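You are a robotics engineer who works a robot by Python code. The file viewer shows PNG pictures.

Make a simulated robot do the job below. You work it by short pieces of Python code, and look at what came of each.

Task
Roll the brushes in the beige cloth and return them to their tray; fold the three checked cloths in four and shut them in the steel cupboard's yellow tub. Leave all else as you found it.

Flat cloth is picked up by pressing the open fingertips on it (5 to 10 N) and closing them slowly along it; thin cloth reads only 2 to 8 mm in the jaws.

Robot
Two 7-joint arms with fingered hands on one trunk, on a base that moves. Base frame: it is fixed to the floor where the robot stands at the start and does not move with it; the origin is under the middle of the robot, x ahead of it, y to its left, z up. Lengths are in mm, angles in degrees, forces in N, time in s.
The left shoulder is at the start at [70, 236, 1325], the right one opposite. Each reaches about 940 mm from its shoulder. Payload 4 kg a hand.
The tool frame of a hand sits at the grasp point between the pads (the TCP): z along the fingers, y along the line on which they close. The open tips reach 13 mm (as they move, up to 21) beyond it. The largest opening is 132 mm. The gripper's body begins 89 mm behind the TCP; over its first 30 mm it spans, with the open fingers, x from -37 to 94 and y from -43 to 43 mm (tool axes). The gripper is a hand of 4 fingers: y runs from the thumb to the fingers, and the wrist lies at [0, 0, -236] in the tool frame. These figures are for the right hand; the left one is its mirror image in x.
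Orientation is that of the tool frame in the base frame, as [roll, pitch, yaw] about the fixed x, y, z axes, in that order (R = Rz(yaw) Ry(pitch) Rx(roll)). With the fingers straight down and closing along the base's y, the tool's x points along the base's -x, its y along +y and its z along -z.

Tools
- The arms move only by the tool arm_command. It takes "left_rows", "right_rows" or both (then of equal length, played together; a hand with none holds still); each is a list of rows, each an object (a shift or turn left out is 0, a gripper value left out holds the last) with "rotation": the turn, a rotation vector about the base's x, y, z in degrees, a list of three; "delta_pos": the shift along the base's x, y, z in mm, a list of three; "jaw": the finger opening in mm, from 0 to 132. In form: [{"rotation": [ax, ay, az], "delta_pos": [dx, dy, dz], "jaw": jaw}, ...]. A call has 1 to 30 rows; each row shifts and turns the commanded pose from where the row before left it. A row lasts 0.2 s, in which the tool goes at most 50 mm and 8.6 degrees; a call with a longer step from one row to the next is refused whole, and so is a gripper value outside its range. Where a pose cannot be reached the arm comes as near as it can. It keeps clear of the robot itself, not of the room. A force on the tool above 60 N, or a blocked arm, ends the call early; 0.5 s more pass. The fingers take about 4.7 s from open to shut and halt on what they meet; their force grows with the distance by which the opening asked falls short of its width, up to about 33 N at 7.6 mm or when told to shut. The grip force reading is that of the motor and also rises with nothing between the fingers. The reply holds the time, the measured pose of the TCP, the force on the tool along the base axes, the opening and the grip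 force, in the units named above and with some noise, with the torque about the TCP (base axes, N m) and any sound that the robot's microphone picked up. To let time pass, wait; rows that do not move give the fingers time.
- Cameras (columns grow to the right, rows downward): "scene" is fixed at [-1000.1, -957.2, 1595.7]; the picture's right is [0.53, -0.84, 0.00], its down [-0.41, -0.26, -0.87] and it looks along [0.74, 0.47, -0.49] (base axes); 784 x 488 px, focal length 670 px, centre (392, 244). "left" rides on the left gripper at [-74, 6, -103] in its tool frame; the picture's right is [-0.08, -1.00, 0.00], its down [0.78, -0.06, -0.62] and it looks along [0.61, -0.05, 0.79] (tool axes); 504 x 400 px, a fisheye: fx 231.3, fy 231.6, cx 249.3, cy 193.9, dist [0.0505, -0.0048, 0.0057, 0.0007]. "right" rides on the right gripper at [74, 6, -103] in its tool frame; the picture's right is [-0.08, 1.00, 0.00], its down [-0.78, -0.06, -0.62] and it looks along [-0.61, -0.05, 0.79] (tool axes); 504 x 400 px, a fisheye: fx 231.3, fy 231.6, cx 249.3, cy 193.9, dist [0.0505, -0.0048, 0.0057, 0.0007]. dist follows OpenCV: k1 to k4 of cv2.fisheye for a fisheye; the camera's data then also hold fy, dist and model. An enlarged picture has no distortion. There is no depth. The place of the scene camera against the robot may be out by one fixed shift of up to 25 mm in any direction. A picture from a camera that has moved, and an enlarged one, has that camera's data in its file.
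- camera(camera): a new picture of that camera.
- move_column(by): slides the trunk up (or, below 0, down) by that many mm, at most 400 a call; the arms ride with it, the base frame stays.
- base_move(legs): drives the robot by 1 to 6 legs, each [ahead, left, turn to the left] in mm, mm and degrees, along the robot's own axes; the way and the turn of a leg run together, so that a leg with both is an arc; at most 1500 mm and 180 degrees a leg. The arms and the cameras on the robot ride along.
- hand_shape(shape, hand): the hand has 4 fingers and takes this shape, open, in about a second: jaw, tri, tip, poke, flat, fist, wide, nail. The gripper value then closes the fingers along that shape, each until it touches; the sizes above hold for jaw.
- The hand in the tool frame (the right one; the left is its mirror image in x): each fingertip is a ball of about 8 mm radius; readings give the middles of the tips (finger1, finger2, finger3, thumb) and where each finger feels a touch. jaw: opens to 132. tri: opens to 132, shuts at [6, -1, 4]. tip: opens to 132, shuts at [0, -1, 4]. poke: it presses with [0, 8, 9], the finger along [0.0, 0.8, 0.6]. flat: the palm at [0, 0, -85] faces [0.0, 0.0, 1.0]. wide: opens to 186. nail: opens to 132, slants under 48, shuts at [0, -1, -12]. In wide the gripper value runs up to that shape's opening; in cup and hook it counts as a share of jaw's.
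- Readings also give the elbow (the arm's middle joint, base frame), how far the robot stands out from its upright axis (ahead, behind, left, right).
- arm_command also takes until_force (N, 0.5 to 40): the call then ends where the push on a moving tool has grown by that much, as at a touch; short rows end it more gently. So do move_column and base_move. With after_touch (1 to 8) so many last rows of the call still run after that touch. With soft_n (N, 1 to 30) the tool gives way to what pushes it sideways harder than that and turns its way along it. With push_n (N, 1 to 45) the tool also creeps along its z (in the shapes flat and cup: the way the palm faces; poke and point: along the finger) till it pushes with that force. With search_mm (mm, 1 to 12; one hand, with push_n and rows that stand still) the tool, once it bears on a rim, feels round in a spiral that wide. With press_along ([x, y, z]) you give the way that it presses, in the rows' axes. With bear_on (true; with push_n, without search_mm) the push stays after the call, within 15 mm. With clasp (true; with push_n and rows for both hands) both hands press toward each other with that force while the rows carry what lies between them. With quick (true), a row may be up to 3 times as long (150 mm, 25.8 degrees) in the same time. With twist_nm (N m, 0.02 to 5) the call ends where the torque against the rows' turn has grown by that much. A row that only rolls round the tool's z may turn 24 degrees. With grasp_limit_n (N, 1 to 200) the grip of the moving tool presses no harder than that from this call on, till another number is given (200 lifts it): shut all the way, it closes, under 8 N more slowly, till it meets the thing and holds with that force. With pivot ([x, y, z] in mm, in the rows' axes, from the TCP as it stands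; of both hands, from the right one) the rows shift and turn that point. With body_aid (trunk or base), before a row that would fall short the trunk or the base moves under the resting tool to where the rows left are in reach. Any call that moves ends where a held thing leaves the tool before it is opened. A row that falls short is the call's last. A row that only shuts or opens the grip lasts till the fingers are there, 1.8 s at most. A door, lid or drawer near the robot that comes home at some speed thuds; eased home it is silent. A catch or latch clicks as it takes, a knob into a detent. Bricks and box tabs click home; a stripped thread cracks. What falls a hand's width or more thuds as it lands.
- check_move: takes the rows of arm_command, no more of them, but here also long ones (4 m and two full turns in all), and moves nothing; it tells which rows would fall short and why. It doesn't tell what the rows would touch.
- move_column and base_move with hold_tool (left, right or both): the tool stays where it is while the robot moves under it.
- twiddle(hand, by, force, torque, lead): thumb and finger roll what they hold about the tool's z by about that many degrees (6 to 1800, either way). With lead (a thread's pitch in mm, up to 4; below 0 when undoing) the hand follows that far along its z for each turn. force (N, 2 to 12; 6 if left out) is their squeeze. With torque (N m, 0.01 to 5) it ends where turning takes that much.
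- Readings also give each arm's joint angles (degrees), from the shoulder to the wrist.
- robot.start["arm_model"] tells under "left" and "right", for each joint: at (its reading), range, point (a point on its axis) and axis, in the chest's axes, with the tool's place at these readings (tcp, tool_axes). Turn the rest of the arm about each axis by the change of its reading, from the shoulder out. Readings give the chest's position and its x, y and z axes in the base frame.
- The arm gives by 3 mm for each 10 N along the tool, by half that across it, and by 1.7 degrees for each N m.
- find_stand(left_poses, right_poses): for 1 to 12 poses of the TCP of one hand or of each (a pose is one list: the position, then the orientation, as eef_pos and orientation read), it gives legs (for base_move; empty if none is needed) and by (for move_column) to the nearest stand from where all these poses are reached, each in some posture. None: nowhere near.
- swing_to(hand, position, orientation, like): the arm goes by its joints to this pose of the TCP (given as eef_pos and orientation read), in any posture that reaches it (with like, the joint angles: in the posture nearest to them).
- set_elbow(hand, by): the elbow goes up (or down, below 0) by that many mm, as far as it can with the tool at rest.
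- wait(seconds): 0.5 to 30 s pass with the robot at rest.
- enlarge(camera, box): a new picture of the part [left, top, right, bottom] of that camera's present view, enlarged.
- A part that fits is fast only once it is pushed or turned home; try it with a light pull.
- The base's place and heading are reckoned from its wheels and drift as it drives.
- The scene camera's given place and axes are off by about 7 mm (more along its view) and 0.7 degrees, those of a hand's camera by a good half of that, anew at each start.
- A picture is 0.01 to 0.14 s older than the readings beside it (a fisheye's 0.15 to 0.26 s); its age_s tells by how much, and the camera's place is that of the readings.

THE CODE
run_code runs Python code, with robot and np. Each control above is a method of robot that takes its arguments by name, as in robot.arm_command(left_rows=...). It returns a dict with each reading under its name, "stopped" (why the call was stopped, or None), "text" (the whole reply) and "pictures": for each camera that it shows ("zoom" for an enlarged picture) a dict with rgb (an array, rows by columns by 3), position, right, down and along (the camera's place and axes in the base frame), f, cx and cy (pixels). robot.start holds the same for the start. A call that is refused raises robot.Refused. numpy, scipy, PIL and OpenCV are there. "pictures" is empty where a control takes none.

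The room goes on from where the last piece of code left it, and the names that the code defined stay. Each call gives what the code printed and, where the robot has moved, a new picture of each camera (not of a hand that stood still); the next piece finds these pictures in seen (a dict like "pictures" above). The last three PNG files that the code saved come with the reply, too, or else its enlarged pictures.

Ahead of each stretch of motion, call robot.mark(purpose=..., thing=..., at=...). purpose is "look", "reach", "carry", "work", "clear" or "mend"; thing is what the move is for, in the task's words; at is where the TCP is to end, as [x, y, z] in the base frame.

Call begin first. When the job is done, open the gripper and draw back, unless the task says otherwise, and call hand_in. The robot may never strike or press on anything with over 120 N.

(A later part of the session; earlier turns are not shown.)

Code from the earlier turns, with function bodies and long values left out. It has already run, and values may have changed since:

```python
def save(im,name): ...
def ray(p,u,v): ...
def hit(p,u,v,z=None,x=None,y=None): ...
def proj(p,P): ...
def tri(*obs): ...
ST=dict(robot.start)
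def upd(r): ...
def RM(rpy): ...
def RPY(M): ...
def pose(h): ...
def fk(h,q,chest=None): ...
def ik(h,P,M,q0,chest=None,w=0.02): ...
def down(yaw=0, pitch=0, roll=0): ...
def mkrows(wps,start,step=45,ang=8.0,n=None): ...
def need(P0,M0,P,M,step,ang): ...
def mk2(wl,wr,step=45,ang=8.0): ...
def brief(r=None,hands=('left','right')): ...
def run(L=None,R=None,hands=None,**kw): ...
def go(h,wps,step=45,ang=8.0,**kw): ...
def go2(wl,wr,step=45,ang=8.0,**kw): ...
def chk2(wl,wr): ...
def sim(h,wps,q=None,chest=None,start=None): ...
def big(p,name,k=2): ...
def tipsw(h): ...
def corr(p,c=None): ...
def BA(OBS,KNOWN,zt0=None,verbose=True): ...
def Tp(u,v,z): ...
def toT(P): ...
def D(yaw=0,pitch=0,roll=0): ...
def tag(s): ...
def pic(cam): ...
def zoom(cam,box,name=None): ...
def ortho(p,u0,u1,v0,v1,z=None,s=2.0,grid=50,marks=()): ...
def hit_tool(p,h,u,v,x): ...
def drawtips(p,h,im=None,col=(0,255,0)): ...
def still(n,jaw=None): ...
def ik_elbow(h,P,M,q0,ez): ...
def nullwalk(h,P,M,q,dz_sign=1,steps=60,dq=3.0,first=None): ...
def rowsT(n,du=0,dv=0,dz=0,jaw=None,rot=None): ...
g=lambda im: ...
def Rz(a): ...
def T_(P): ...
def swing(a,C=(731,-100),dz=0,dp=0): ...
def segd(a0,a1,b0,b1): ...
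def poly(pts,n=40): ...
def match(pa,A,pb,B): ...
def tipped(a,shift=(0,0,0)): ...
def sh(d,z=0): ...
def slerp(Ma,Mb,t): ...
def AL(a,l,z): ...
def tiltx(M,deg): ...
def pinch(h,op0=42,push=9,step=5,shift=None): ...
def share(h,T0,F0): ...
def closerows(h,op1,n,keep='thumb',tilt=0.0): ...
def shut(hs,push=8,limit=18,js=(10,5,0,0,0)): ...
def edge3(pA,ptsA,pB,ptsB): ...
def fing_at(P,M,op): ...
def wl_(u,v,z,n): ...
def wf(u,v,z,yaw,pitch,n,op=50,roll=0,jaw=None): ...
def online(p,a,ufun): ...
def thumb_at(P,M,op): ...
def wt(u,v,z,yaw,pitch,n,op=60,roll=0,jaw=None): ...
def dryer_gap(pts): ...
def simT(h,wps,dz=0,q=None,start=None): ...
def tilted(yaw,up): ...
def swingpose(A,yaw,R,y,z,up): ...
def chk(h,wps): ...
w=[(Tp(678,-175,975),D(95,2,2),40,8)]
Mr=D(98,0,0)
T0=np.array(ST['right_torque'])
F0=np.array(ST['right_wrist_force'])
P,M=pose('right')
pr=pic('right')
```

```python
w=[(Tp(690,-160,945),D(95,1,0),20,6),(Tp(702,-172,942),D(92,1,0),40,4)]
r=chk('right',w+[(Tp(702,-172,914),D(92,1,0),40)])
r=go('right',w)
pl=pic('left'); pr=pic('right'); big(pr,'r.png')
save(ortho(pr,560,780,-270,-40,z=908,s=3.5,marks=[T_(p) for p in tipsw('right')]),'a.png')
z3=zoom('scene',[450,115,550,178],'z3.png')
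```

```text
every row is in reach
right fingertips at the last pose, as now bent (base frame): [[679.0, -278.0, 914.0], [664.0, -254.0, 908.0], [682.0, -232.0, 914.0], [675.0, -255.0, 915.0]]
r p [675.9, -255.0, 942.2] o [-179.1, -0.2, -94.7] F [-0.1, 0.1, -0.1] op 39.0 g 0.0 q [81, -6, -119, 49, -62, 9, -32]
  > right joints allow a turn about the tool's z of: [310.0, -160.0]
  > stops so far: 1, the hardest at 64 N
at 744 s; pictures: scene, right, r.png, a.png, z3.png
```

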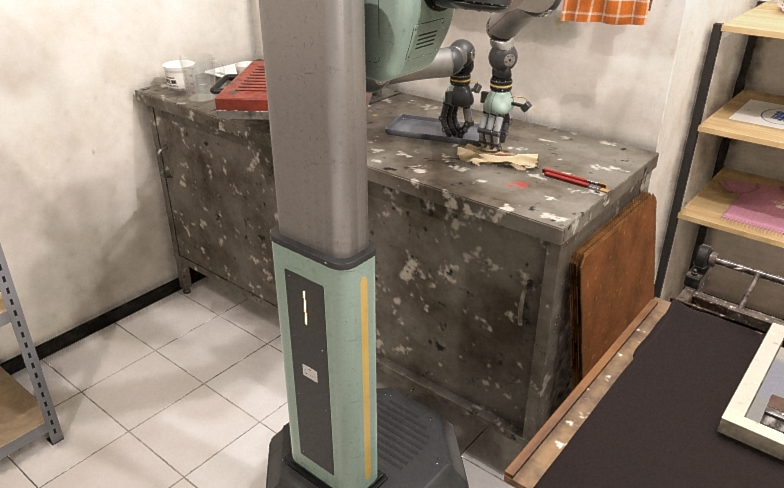

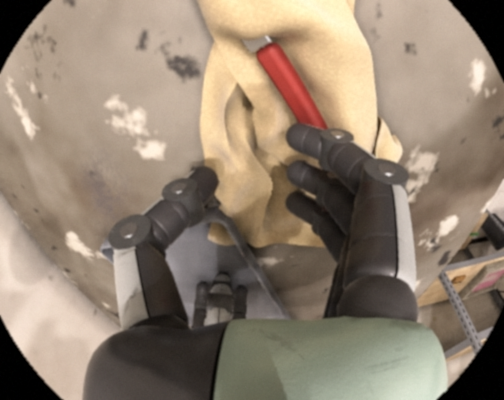

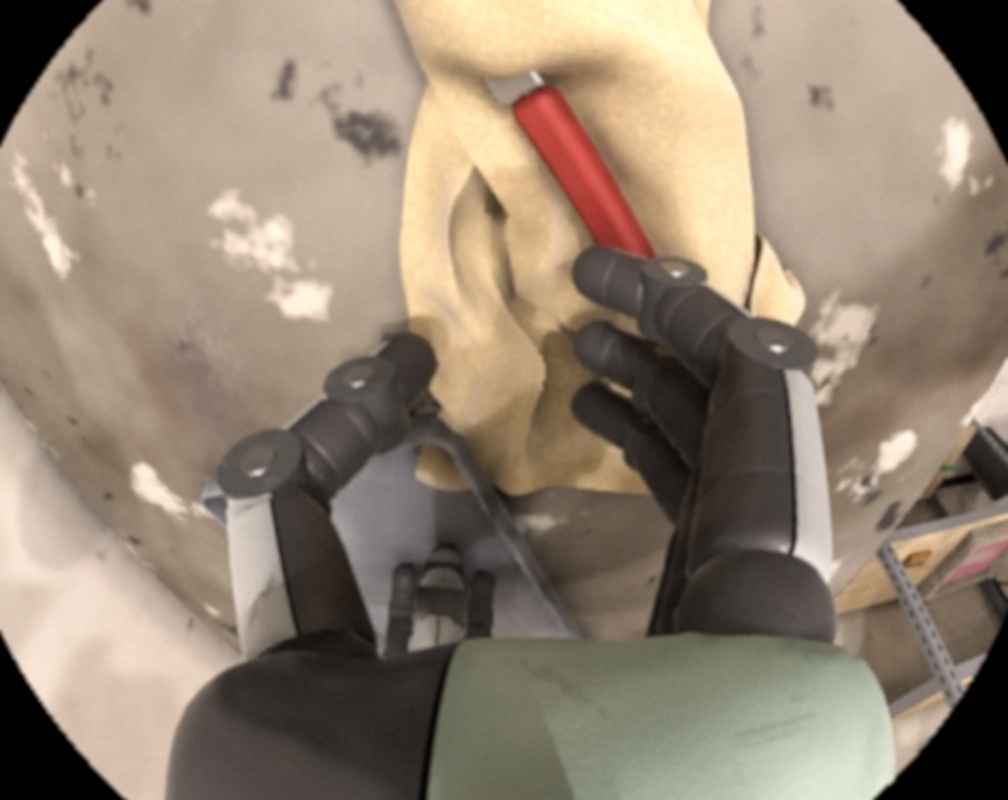

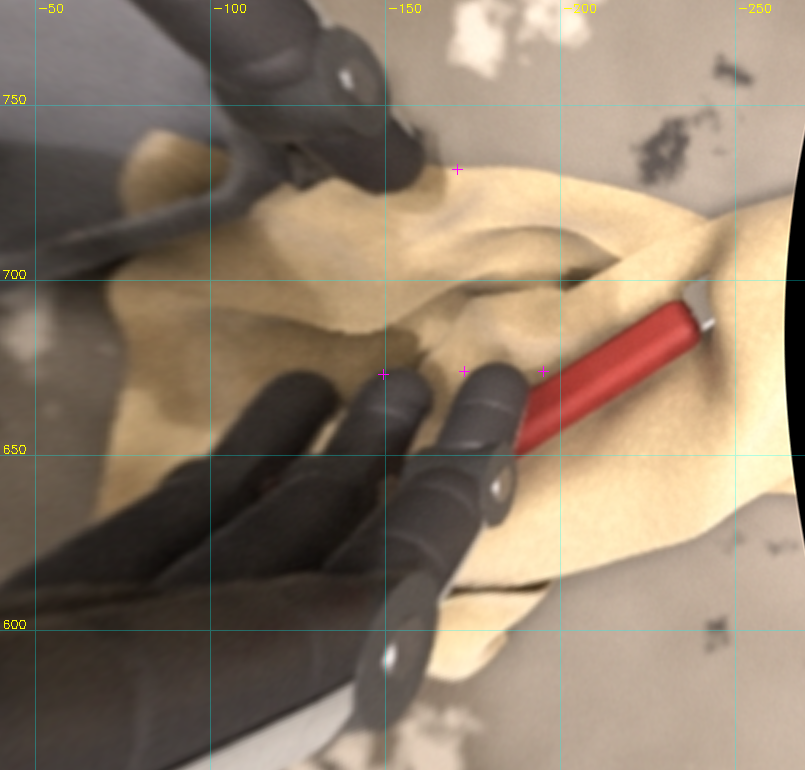

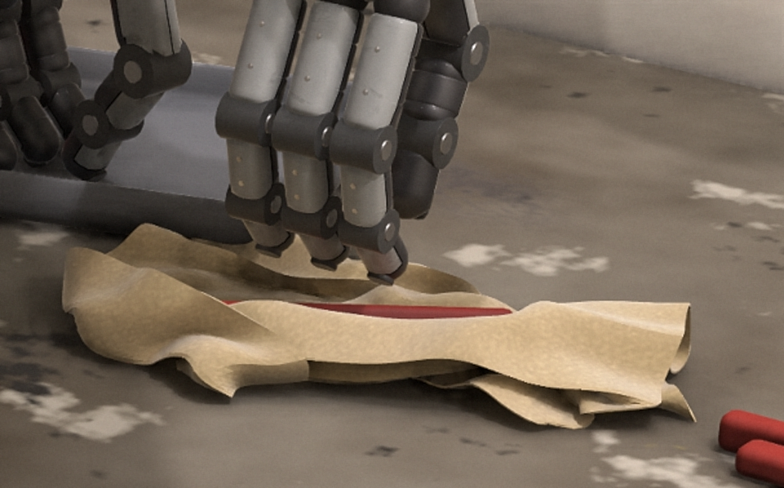

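```python
Mr=D(92,1.5,0)
w=[(Tp(709,-160,938),Mr,48,2),(Tp(709,-160,919),Mr,48,4)]
r=chk('right',w)
r=go('right',w,until_force=5)
r=run(R=still(3),push_n=5)
print(T_(pose('right')[0]),[T_(p) for p in tipsw('right')])
rows=closerows('right',16,8,keep='fingers')
for x in rows: x['delta_pos']=[0.6*d for d in x['delta_pos']]
r=run(R=rows,push_n=5,grasp_limit_n=18)
r=shut(['right'],push=3,limit=18)
pr=pic('right'); big(pr,'r0.png')
P,M=pose('right')
r=go('right',[(P+Tp(0,0,20),M,None,3)],until_force=5); brief(None,['left'])
pl=pic('left'); pr=pic('right'); big(pr,'r.png')
z1=zoom('left',[300,90,500,290],'z1.png')
```

```text
every row is in reach
right fingertips at the last pose, as now bent (base frame): [[655.0, -264.0, 912.0], [657.0, -241.0, 913.0], [659.0, -218.0, 912.0], [714.0, -246.0, 916.0]]
r p [685.3, -243.3, 919.1] o [-178.8, 0.1, -95.1] F [0.1, -0.5, 1.1] op 46.5 g 0.0 q [77, -12, -122, 38, -60, 13, -35]
  > right joints allow a turn about the tool's z of: [310.0, -160.0]
  > stops so far: 1, the hardest at 64 N
r p [685.6, -243.5, 918.6] o [-178.9, 0.1, -95.1] F [0.1, -0.3, 3.6] op 47.2 g 0.2 q [77, -12, -122, 37, -60, 13, -35]
  > right joints allow a turn about the tool's z of: [310.0, -160.0]
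  > stops so far: 1, the hardest at 64 N
[ 709.9 -159.4  918.6] [array([ 678.6, -183.8,  913.1]), array([ 677.3, -161.1,  912.7]), array([ 677.4, -137.1,  912.6]), array([ 743.1, -158.7,  915.5])]
r p [676.2, -242.8, 915.9] o [-178.2, -0.1, -95.2] F [-0.7, -0.4, 8.6] op 12.5 g 2.6 q [77, -10, -120, 43, -60, 9, -33]
  > right joints allow a turn about the tool's z of: [310.0, -160.0]
  > stops so far: 1, the hardest at 64 N
r p [675.9, -243.0, 917.0] o [-178.2, 0.0, -95.2] F [0.7, -0.1, 4.5] op 4.0 g 18.2 q [77, -9, -120, 44, -60, 9, -33]
  > right joints allow a turn about the tool's z of: [310.0, -160.0]
  > stops so far: 1, the hardest at 64 N
r p [675.6, -243.4, 935.6] o [-178.3, 0.0, -95.1] F [0.0, 0.2, -0.3] op 0.0 g 17.6 q [80, -8, -118, 48, -62, 8, -31]
  > right joints allow a turn about the tool's z of: [300.0, -160.0]
  > stops so far: 1, the hardest at 64 N
l p [732.5, -103.6, 918.4] o [-179.9, 0.0, 163.2] F [-0.3, 0.2, 12.4] op 10.8 g 0.8 q [31, -4, -9, 62, 22, -93, 69]
at 752 s; pictures: scene, right, r0.png, r.png, z1.png
```

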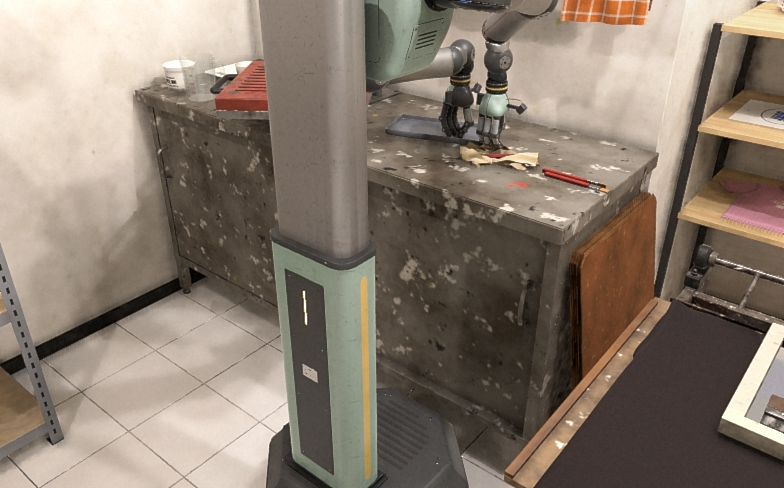

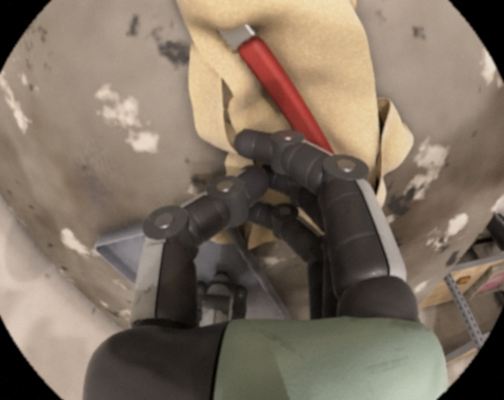

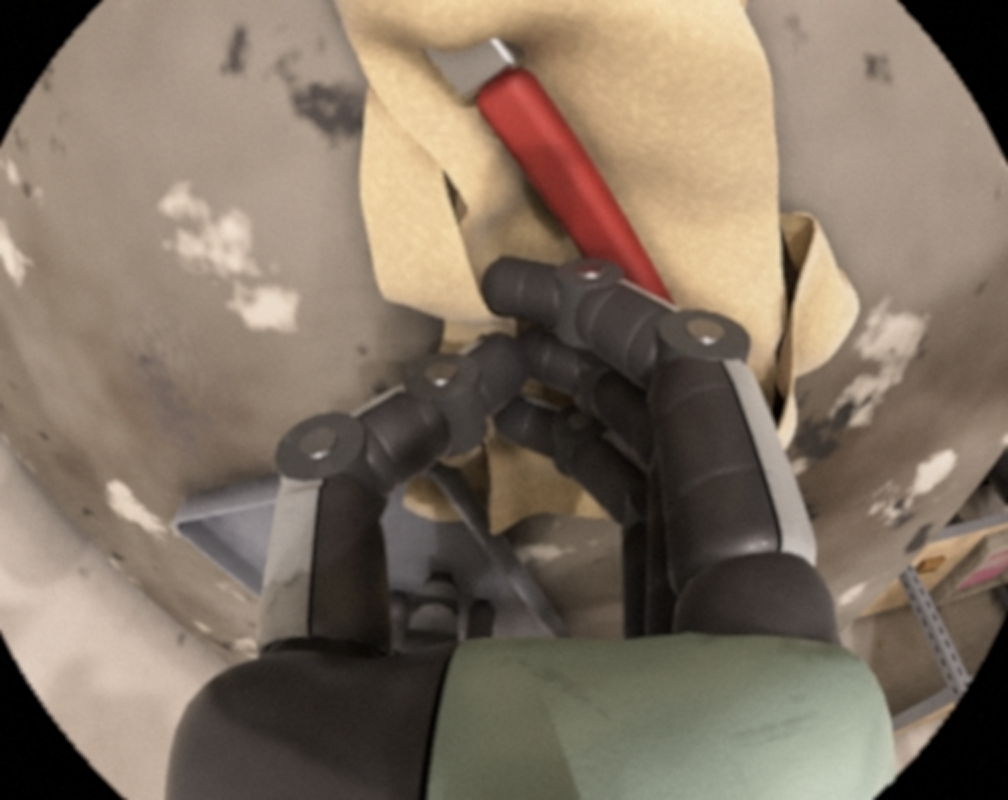

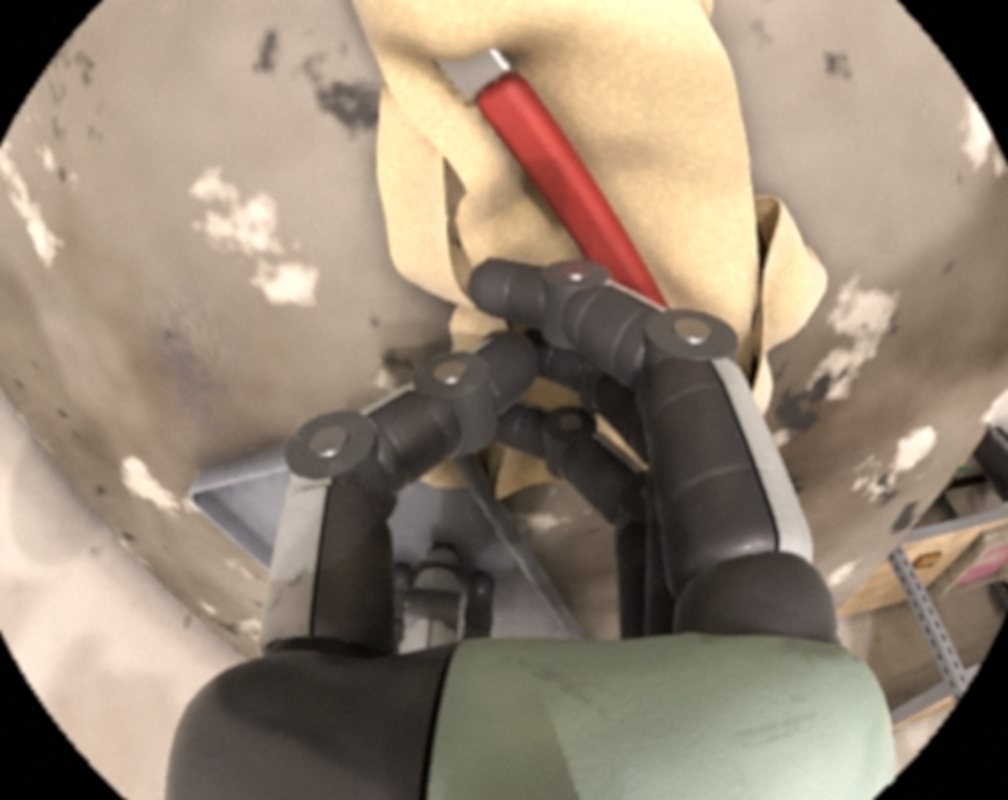

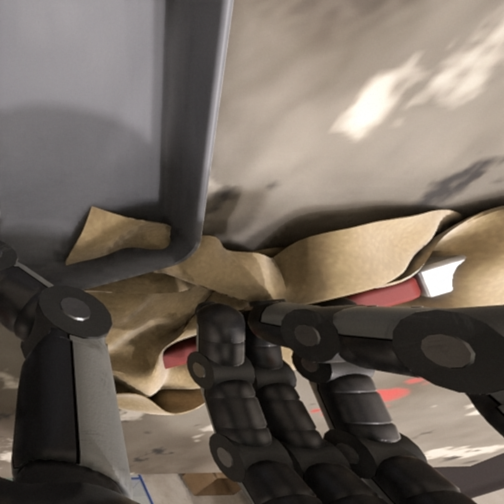

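```python
z3=zoom('scene',[455,120,535,170],'z3.png')
print(ST['right_fingertips'])
```

```text
[[23.2, 0.0, 1.0], [0.7, 10.2, 6.9], [-23.0, -2.1, 0.8], [-0.1, -0.6, -1.3]]
at 752 s; pictures: z3.png
```

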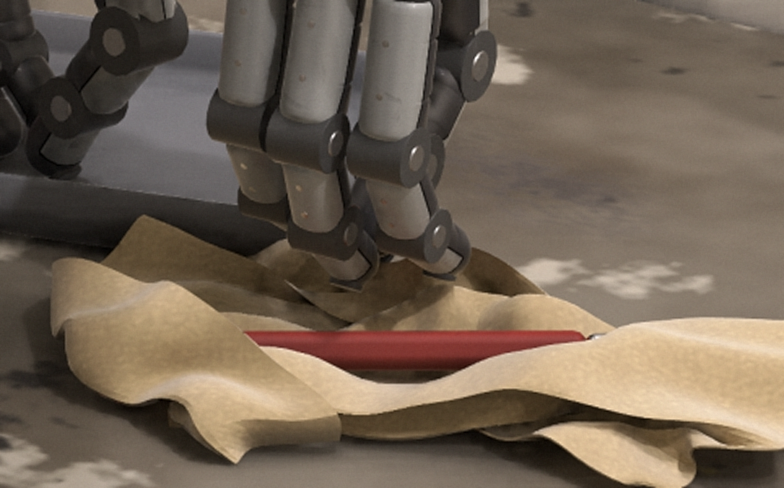

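```python
P,M=pose('right')
r=go('right',[(P+Tp(0,4,30),M,None,5)],until_force=6); brief(None,['left'])
pl=pic('left'); pr=pic('right'); big(pr,'r.png')
z1=zoom('left',[300,90,500,290],'z1.png')
z3=zoom('scene',[455,115,535,165],'z3.png')
```

```text
STOPPED: stopped in row 3 (right hand): the held thing left the tool; the commanded pose is now the measured one
r p [675.5, -240.8, 949.5] o [-178.2, 0.0, -95.2] F [-0.2, 0.0, -0.1] op 0.0 g 17.9 q [81, -7, -117, 50, -63, 8, -30]
  > right joints allow a turn about the tool's z of: [290.0, -160.0]
  > stops so far: 1, the hardest at 64 N
  > stopped in row 3 (right hand): the held thing left the tool; the commanded pose is now the measured one
l p [732.5, -103.6, 918.4] o [-179.9, 0.0, 163.2] F [-0.1, 0.0, 12.6] op 10.8 g 0.5 q [31, -4, -9, 62, 22, -93, 69]
at 753 s; pictures: scene, right, r.png, z1.png, z3.png
```

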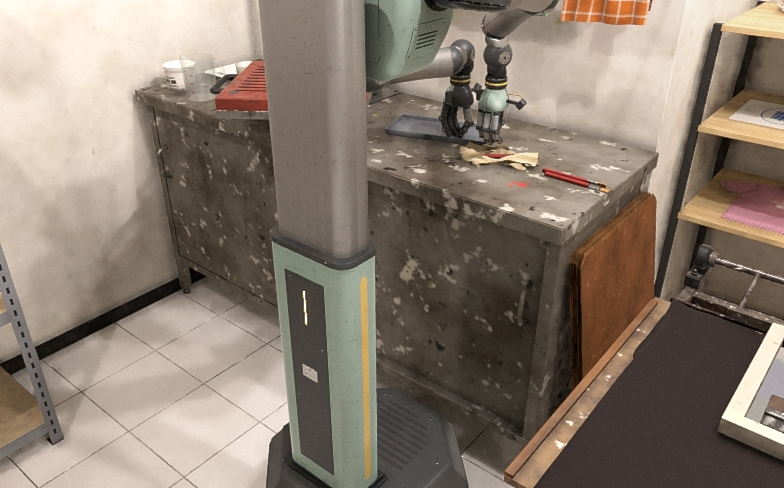

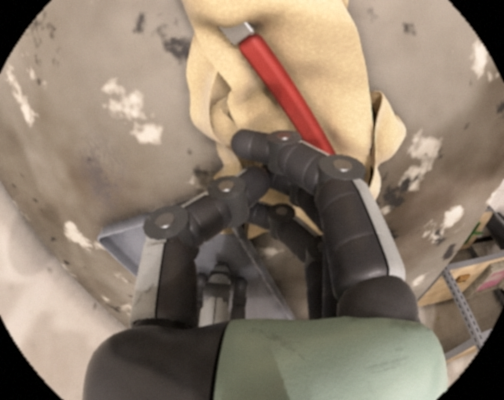

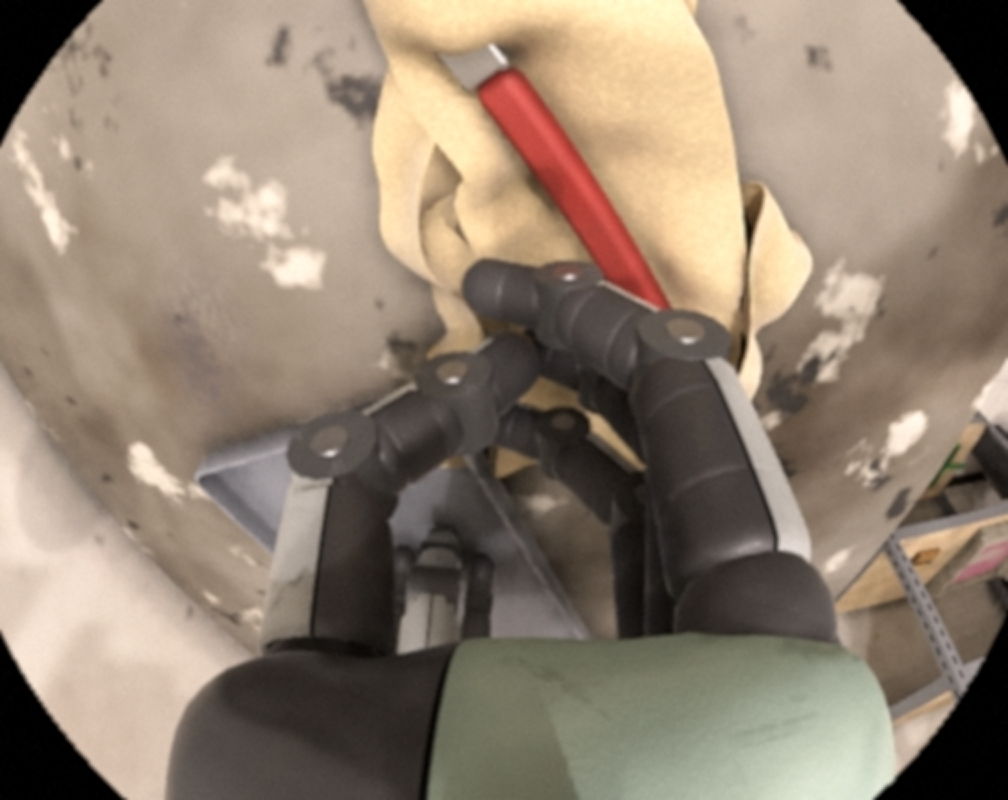

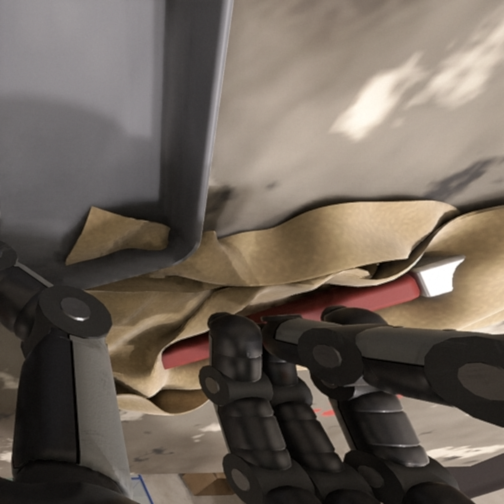

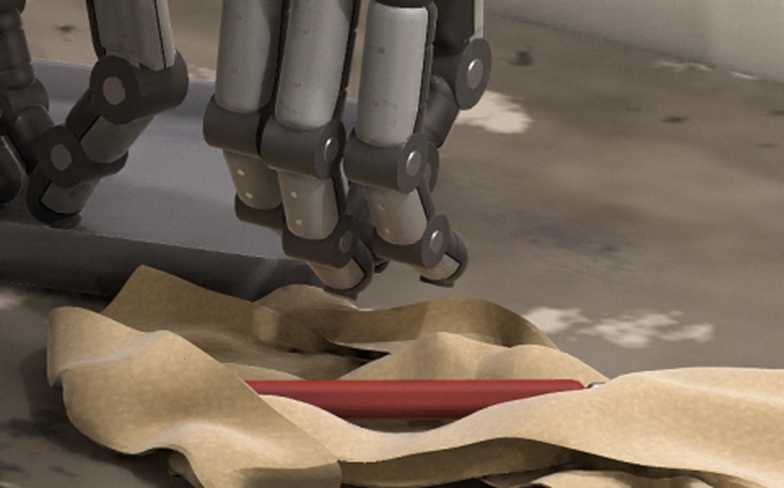

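```python
w=[(Tp(672,-150,968),D(92,1,3),25,6),(Tp(630,-122,972),D(92,0,6),55,6)]
r=chk('right',w)
r=go('right',w)
pl=pic('left'); pr=pic('right'); big(pr,'r.png')
save(ortho(pr,540,760,-230,0,z=920,s=3.5,marks=[T_(p) for p in tipsw('right')]),'a.png')
z3=zoom('scene',[445,125,515,169],'z3.png')
print(T_(ST['left_elbow']),segd(pose('right')[0]-90*pose('right')[1][:,2],pose('right')[0]-236*pose('right')[1][:,2],np.array(ST['left_elbow']),pose('left')[0]-236*pose('left')[1][:,2]))
```

```text
every row is in reach
right fingertips at the last pose, as now bent (base frame): [[610.0, -220.0, 968.0], [599.0, -195.0, 966.0], [615.0, -174.0, 973.0], [609.0, -197.0, 973.0]]
r p [610.5, -196.6, 972.2] o [180.0, 5.7, -95.0] F [0.0, -0.4, 0.1] op 53.8 g 0.0 q [82, 0, -110, 72, -63, 0, -20]
  > right joints allow a turn about the tool's z of: [160.0, -140.0]
  > stops so far: 1, the hardest at 64 N
[ 382.4   20.  1169.1] 135.24622741709413
at 756 s; pictures: scene, right, r.png, a.png, z3.png
```

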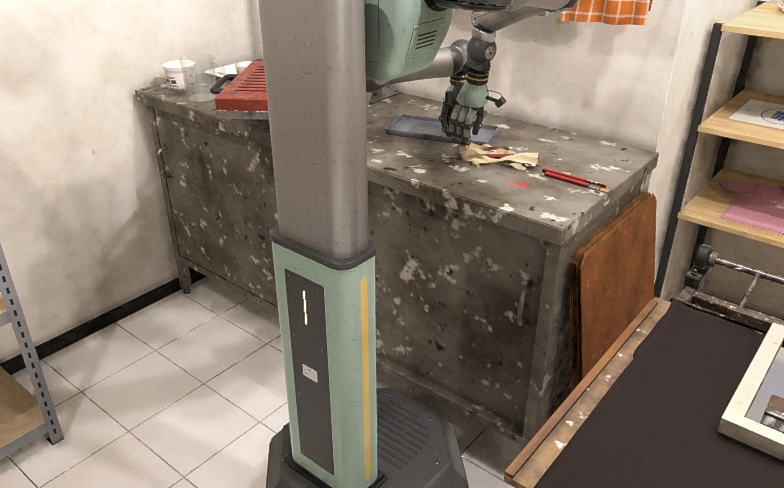

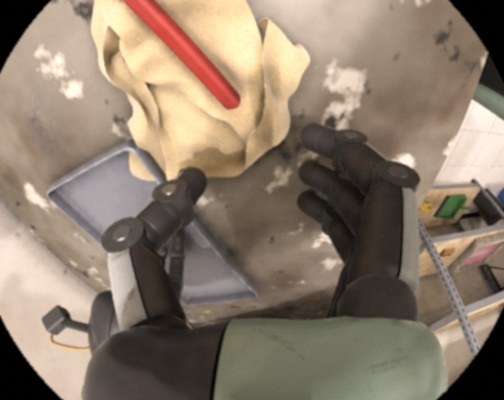

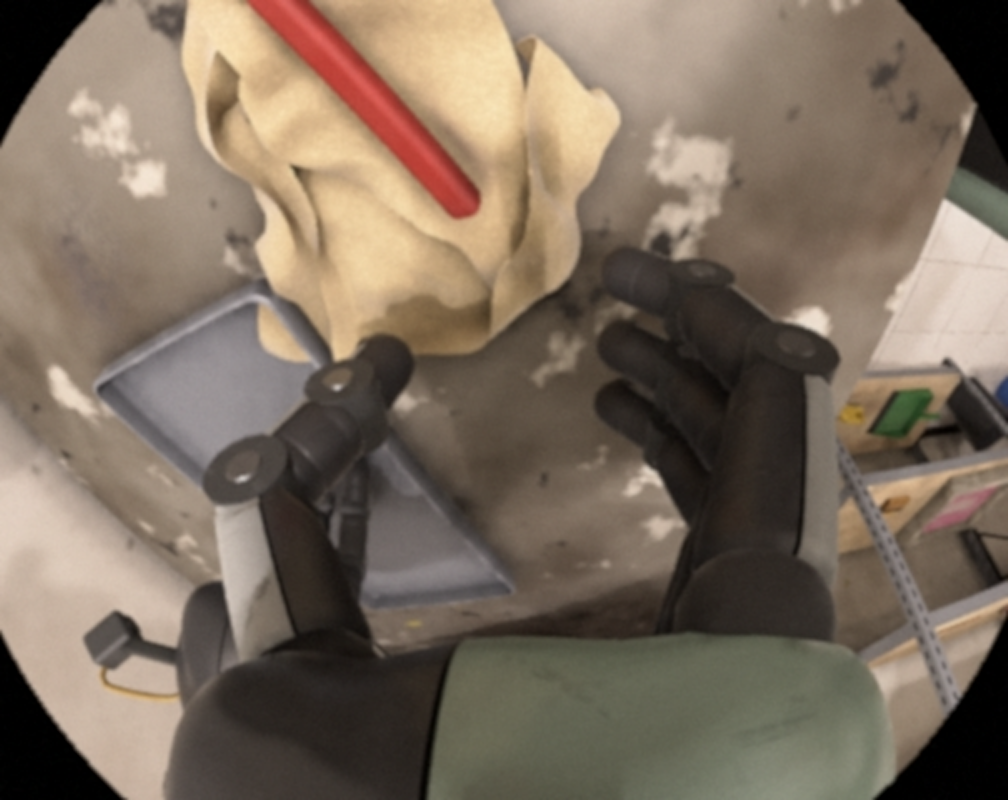

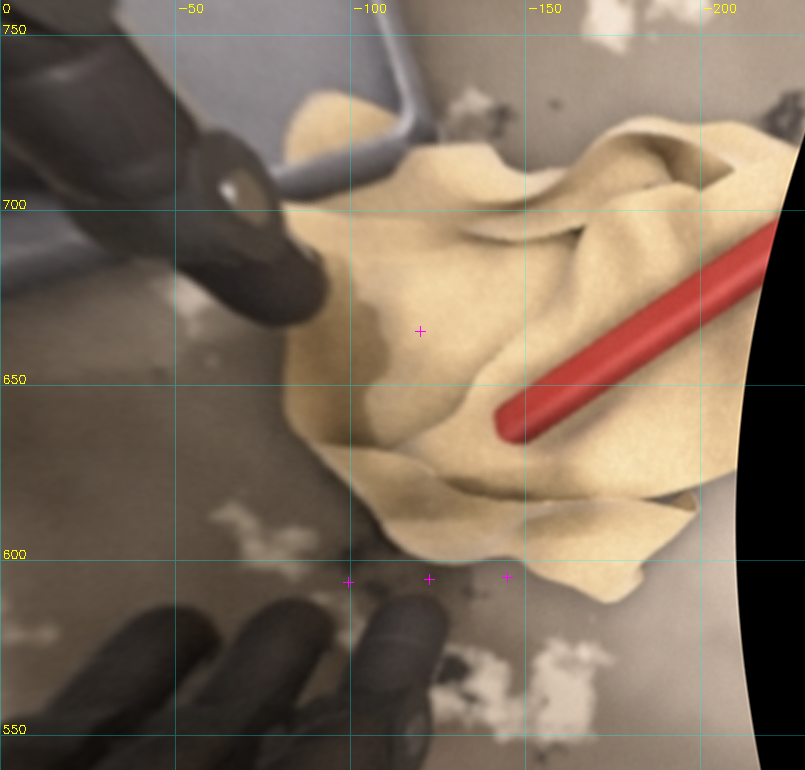

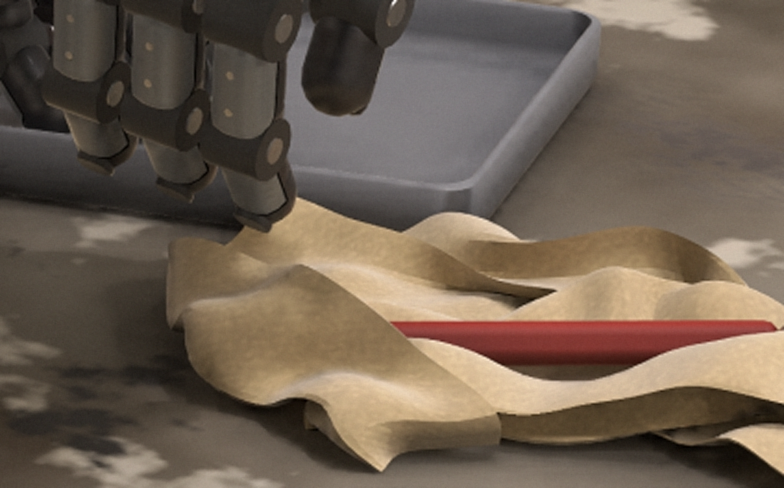

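```python
import time
ps=pic('scene'); pl=pic('left'); pr=pic('right')
```

```text
at 756 s; pictures: none, as the robot has not moved
```

```python
big(pl,'l.png'); big(pr,'r.png'); z=zoom('scene',[300,90,520,227],'s.png'); brief(); print(T_(pose('left')[0]),T_(pose('right')[0]))
```

```text
l p [732.5, -103.6, 918.4] o [-179.9, 0.0, 163.2] F [-0.1, 0.8, 12.5] op 10.8 g 0.1 q [31, -4, -9, 61, 22, -93, 69]
r p [610.5, -196.6, 972.2] o [180.0, 5.7, -95.0] F [0.0, -0.4, 0.1] op 53.8 g 0.0 q [82, 0, -110, 72, -63, 0, -20]
[739.6 -14.8 918.4] [ 629.7 -121.8  972.2]
at 756 s; pictures: l.png, r.png, s.png
```

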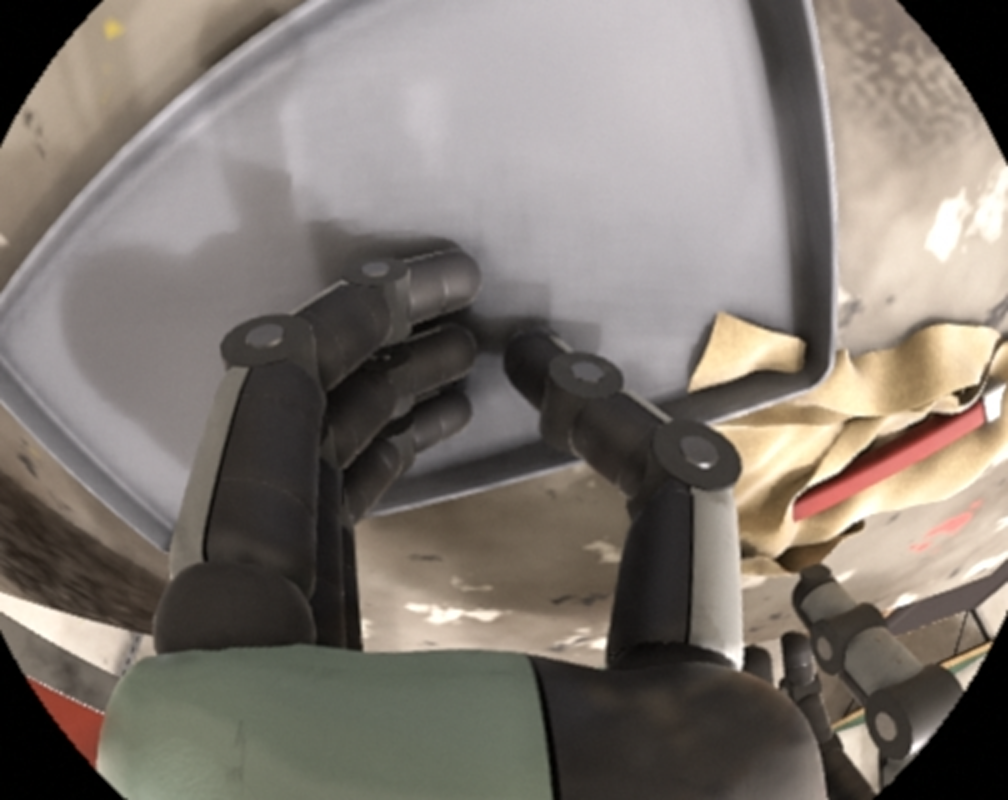

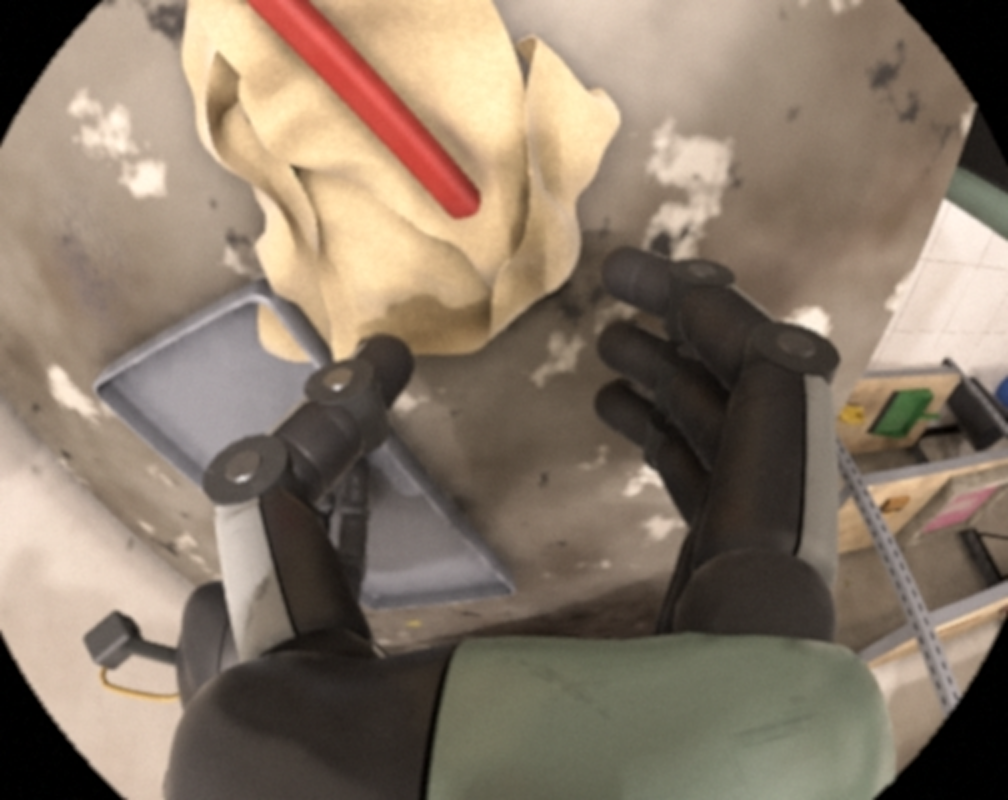

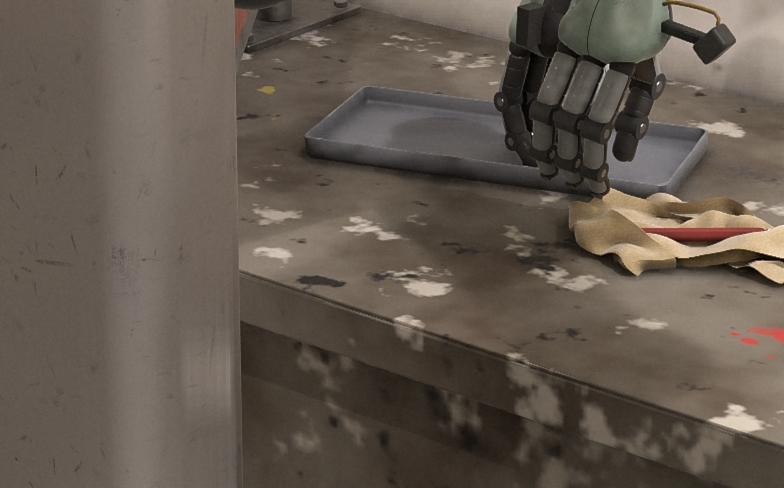

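```python
zl=zoom('left',[320,120,470,260],'zl.png'); zr=zoom('right',[100,90,320,230],'zr.png')
save(ortho(pr,560,800,-340,-20,z=912,s=3),'o.png')
```

```text
at 756 s; pictures: zl.png, zr.png, o.png
```

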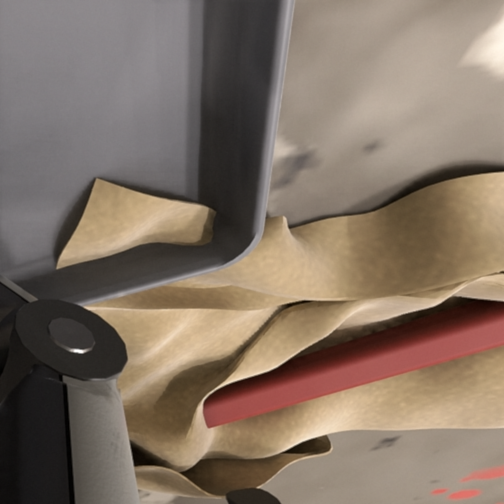

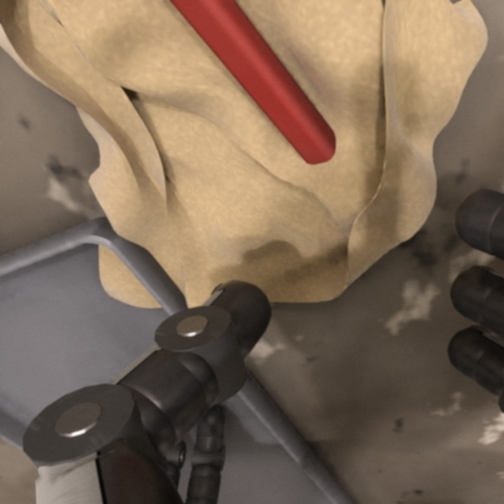

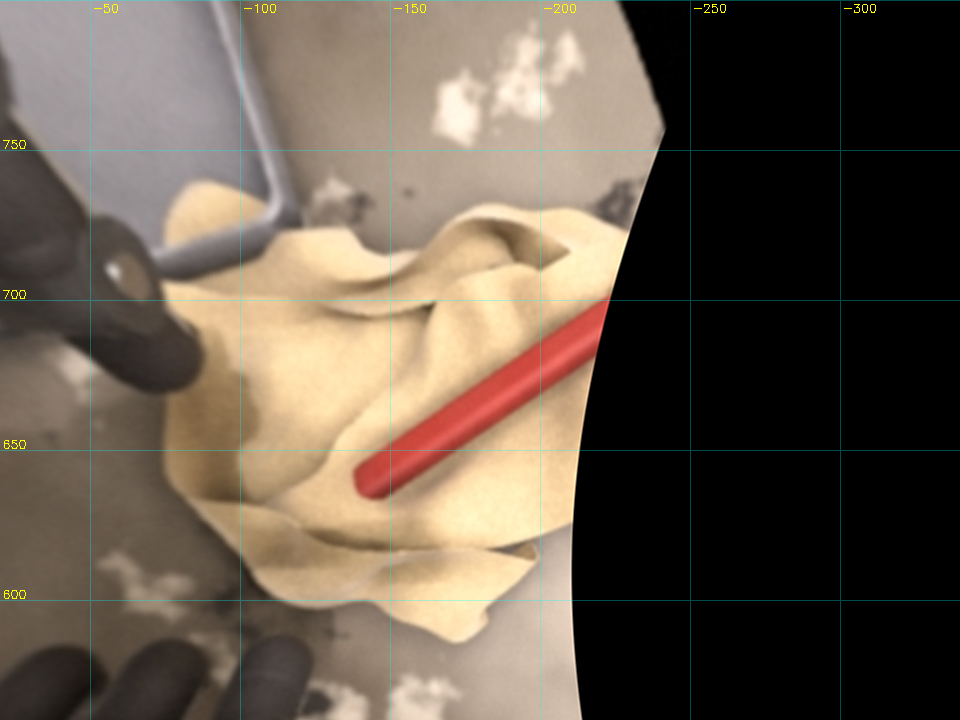

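```python
robot.mark(purpose='mend',thing='beige cloth',at=list(map(float,Tp(620,-108,918))))
PL,ML=pose('left')
wl=[(PL+np.array([0,0,0.3]),ML,None,6)]
wr=[(Tp(620,-108,940),D(92,0,2),56,3),(Tp(620,-108,920),D(92,0,0),56,3)]
print(chk2(wl,wr)['text'][:200] if chk2(wl,wr) else '')
r=go2(wl,wr); brief(r); print(tipsw('right'))
```

```text
every row is in reach
left fingertips at the last pose, as now bent (base frame): [[756.0, -98.0, 907.0], [734.0, -91.0, 907.0], [712.0, -84.0, 907.0], [727.0, -115.0, 909.0]]
right fingertips at the last pose, as now bent (base frame): [[566.0, -201.0, 934.0], [568.0, -178.0, 935.0], [570.0, -156.0, 935.0], [638.0, -184.0, 936.0]]
every row is in reach
left fingertips at the last pose, as now bent (base frame): [[756.0, -98.0, 907.0], [734.0, -91.0, 907.0], [712.0, -84.0, 907.0], [727.0, -115.0, 909.0]]
right fingertips at the last pose, as now bent (base frame): [[566.0, -201.0, 934.0], [568.0, -178.0, 935.0], [570.0, -156.0, 935.0], [638.0, -184.0, 936.0]]
every row is in reach
left fingertips at the last pose, as now bent (base frame): [[756.0, -98.0, 907.0], [734.0, -91.0, 907.0], [712.0, -84.0, 907.0], [727.0, -115.0, 909.0]]
right fingertips at the 
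l p [732.5, -103.5, 918.4] o [-179.8, 0.1, 163.1] F [-0.1, -0.4, 12.3] op 10.8 g 1.0 q [31, -4, -9, 61, 22, -93, 69]
r p [602.7, -180.9, 939.8] o [-180.0, 2.2, -94.9] F [0.2, -0.2, 0.3] op 55.0 g 0.1 q [79, -6, -113, 64, -64, 0, -20]
  > left joints allow a turn about the tool's z of: [360.0, -20.0]
  > right joints allow a turn about the tool's z of: [210.0, -170.0]
  > stops so far: 1, the hardest at 64 N
l p [732.5, -103.5, 918.4] o [-179.8, 0.1, 163.1] F [-0.1, -0.4, 12.3] op 10.8 g 1.0 q [31, -4, -9, 61, 22, -93, 69]
r p [602.7, -180.9, 939.8] o [-180.0, 2.2, -94.9] F [0.2, -0.2, 0.3] op 55.0 g 0.1 q [79, -6, -113, 64, -64, 0, -20]
  > left joints allow a turn about the tool's z of: [360.0, -20.0]
  > right joints allow a turn about the tool's z of: [210.0, -170.0]
  > stops so far: 1, the hardest at 64 N
[[ 564.66881106 -200.7110181   933.81316196]
 [ 567.02293864 -177.93422085  934.39246391]
 [ 569.40168871 -154.87021459  935.28306108]
 [ 639.74958732 -184.24615127  936.39098974]]
at 757 s; pictures: scene, right
```

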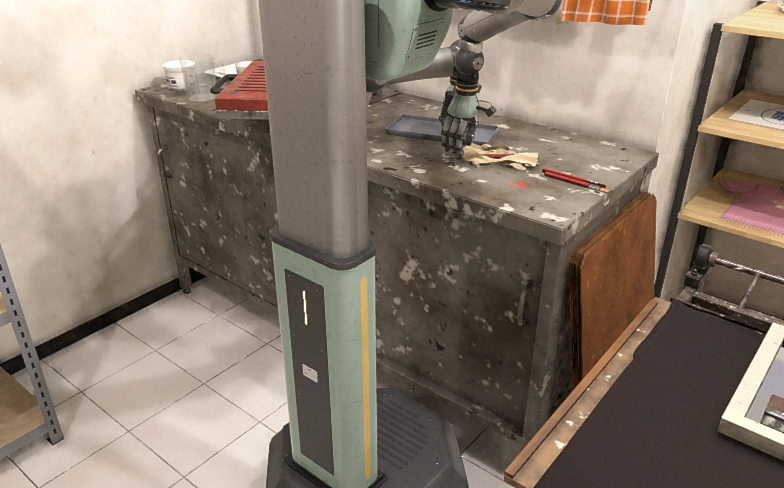

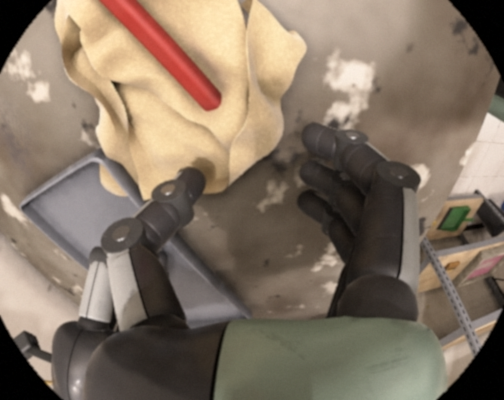

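```python
PL,ML=pose('left')
wl=[(PL+np.array([0,0,2.5]),ML,None,3)]
wr=[(Tp(618,-114,918),D(92,0,0),None,3)]
r=go2(wl,wr); brief(None)
r=run(R=closerows('right',16,8,keep=None,tilt=0),push_n=7,grasp_limit_n=18); brief(r,('right',))
r=shut(['right'],push=6,limit=20); brief(r); print(T_(pose('right')[0]))
```

```text
l p [732.5, -103.5, 918.5] o [-179.8, 0.0, 163.2] F [0.6, -0.4, 8.2] op 10.5 g 0.9 q [31, -4, -9, 62, 22, -93, 69]
r p [599.7, -188.3, 917.6] o [-179.9, 0.2, -94.9] F [0.0, 0.2, 0.2] op 55.0 g 0.0 q [77, -8, -115, 61, -64, -1, -21]
  > left joints allow a turn about the tool's z of: [360.0, -20.0]
  > right joints allow a turn about the tool's z of: [220.0, -170.0]
  > stops so far: 1, the hardest at 64 N
l p [732.5, -103.5, 918.5] o [-179.8, 0.0, 163.2] F [0.6, -0.4, 8.2] op 10.5 g 0.9 q [31, -4, -9, 62, 22, -93, 69]
r p [599.7, -188.3, 917.6] o [-179.9, 0.2, -94.9] F [0.0, 0.2, 0.2] op 55.0 g 0.0 q [77, -8, -115, 61, -64, -1, -21]
r p [599.8, -187.5, 916.6] o [-179.7, 0.3, -94.9] F [0.2, -0.3, 11.9] op 15.5 g 0.0 q [77, -8, -115, 60, -63, -1, -21]
  > right joints allow a turn about the tool's z of: [240.0, -170.0]
  > stops so far: 1, the hardest at 64 N
r p [599.8, -187.5, 916.6] o [-179.7, 0.3, -94.9] F [0.2, -0.3, 11.9] op 15.5 g 0.0 q [77, -8, -115, 60, -63, -1, -21]
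  > right joints allow a turn about the tool's z of: [240.0, -170.0]
  > stops so far: 1, the hardest at 64 N
r p [600.2, -188.1, 916.3] o [-179.8, 0.2, -94.9] F [1.5, -0.7, 7.3] op 2.8 g 20.3 q [77, -8, -115, 60, -63, -1, -21]
  > right joints allow a turn about the tool's z of: [220.0, -170.0]
  > stops so far: 1, the hardest at 64 N
l p [732.1, -103.5, 918.6] o [-179.8, 0.0, 163.2] F [0.5, -0.2, 8.2] op 10.5 g 0.9 q [31, -4, -9, 62, 22, -93, 69]
r p [600.2, -188.1, 916.3] o [-179.8, 0.2, -94.9] F [1.5, -0.7, 7.3] op 2.8 g 20.3 q [77, -8, -115, 60, -63, -1, -21]
  > right joints allow a turn about the tool's z of: [220.0, -170.0]
  > stops so far: 1, the hardest at 64 N
[ 618.5 -114.6  916.3]
at 764 s; pictures: scene, right
```

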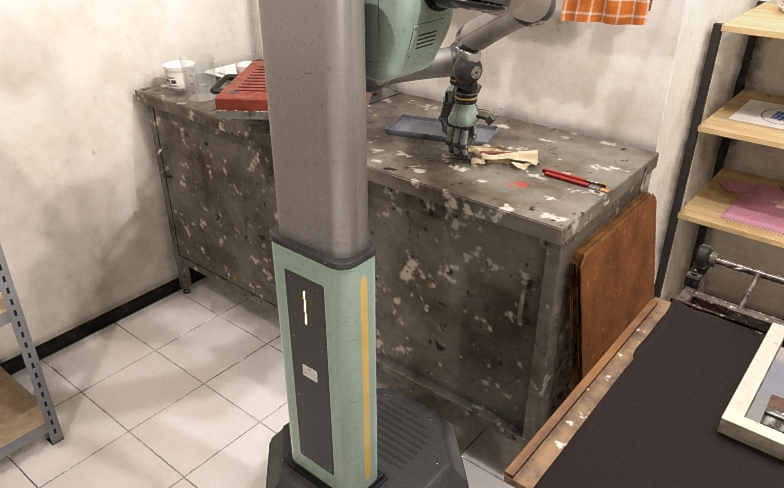

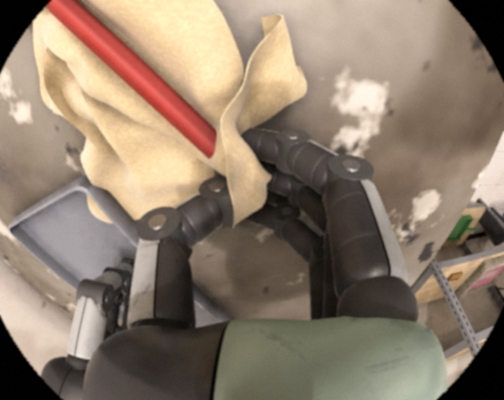

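```python
robot.mark(purpose='mend',thing='beige cloth',at=list(map(float,Tp(655,-112,1030))))
r=go('right',[(Tp(622,-114,945),D(92,0,0),None,3),(Tp(642,-113,995),D(92,0,5),None,5)]); brief(r)
pl=pic('left'); zl=zoom('left',[320,120,500,300],'zl.png')
```

```text
r p [624.6, -189.4, 991.7] o [-179.8, 4.7, -95.0] F [2.5, 0.1, -3.1] op 0.0 g 20.2 q [84, -2, -108, 68, -66, 2, -21]
  > right joints allow a turn about the tool's z of: [130.0, -130.0]
  > stops so far: 1, the hardest at 64 N
l p [732.1, -103.4, 918.6] o [-179.8, -0.1, 163.2] F [-1.1, -0.9, 9.3] op 10.5 g 0.7 q [31, -4, -9, 62, 22, -93, 69]
r p [624.6, -189.4, 991.7] o [-179.8, 4.7, -95.0] F [2.5, 0.1, -3.1] op 0.0 g 20.2 q [84, -2, -108, 68, -66, 2, -21]
  > right joints allow a turn about the tool's z of: [130.0, -130.0]
  > stops so far: 1, the hardest at 64 N
at 766 s; pictures: scene, right, zl.png
```

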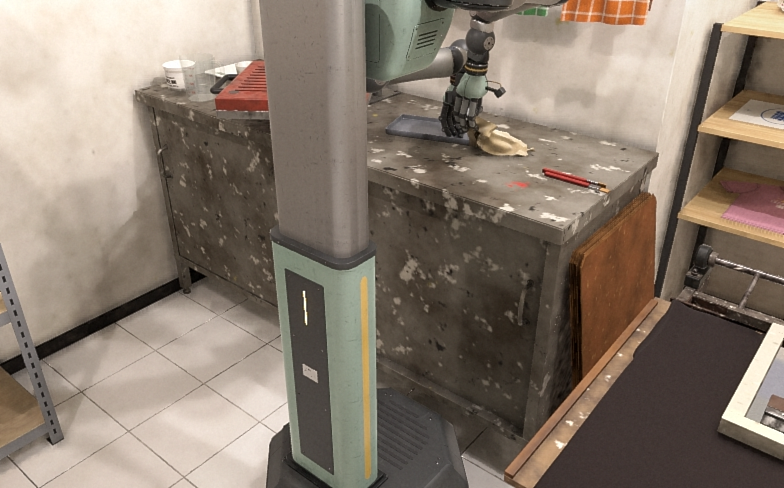

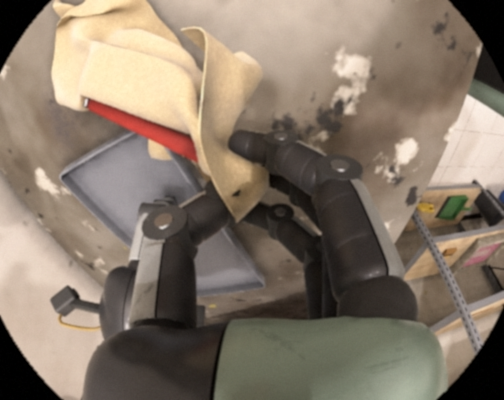

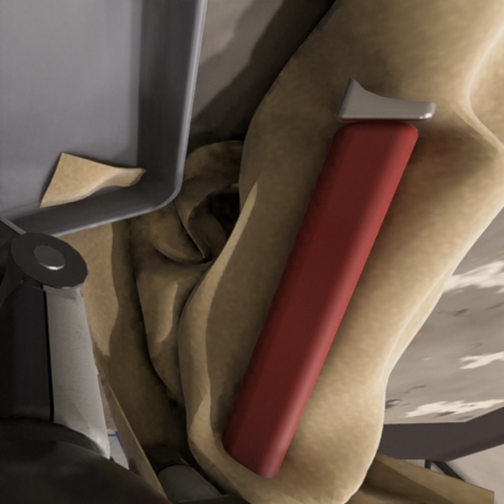

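```python
zl=zoom('left',[330,150,420,240],'zl.png'); zr=zoom('right',[125,115,215,190],'zr.png'); zs=zoom('scene',[420,100,550,181],'zs.png')
```

```text
at 767 s; pictures: zl.png, zr.png, zs.png
```

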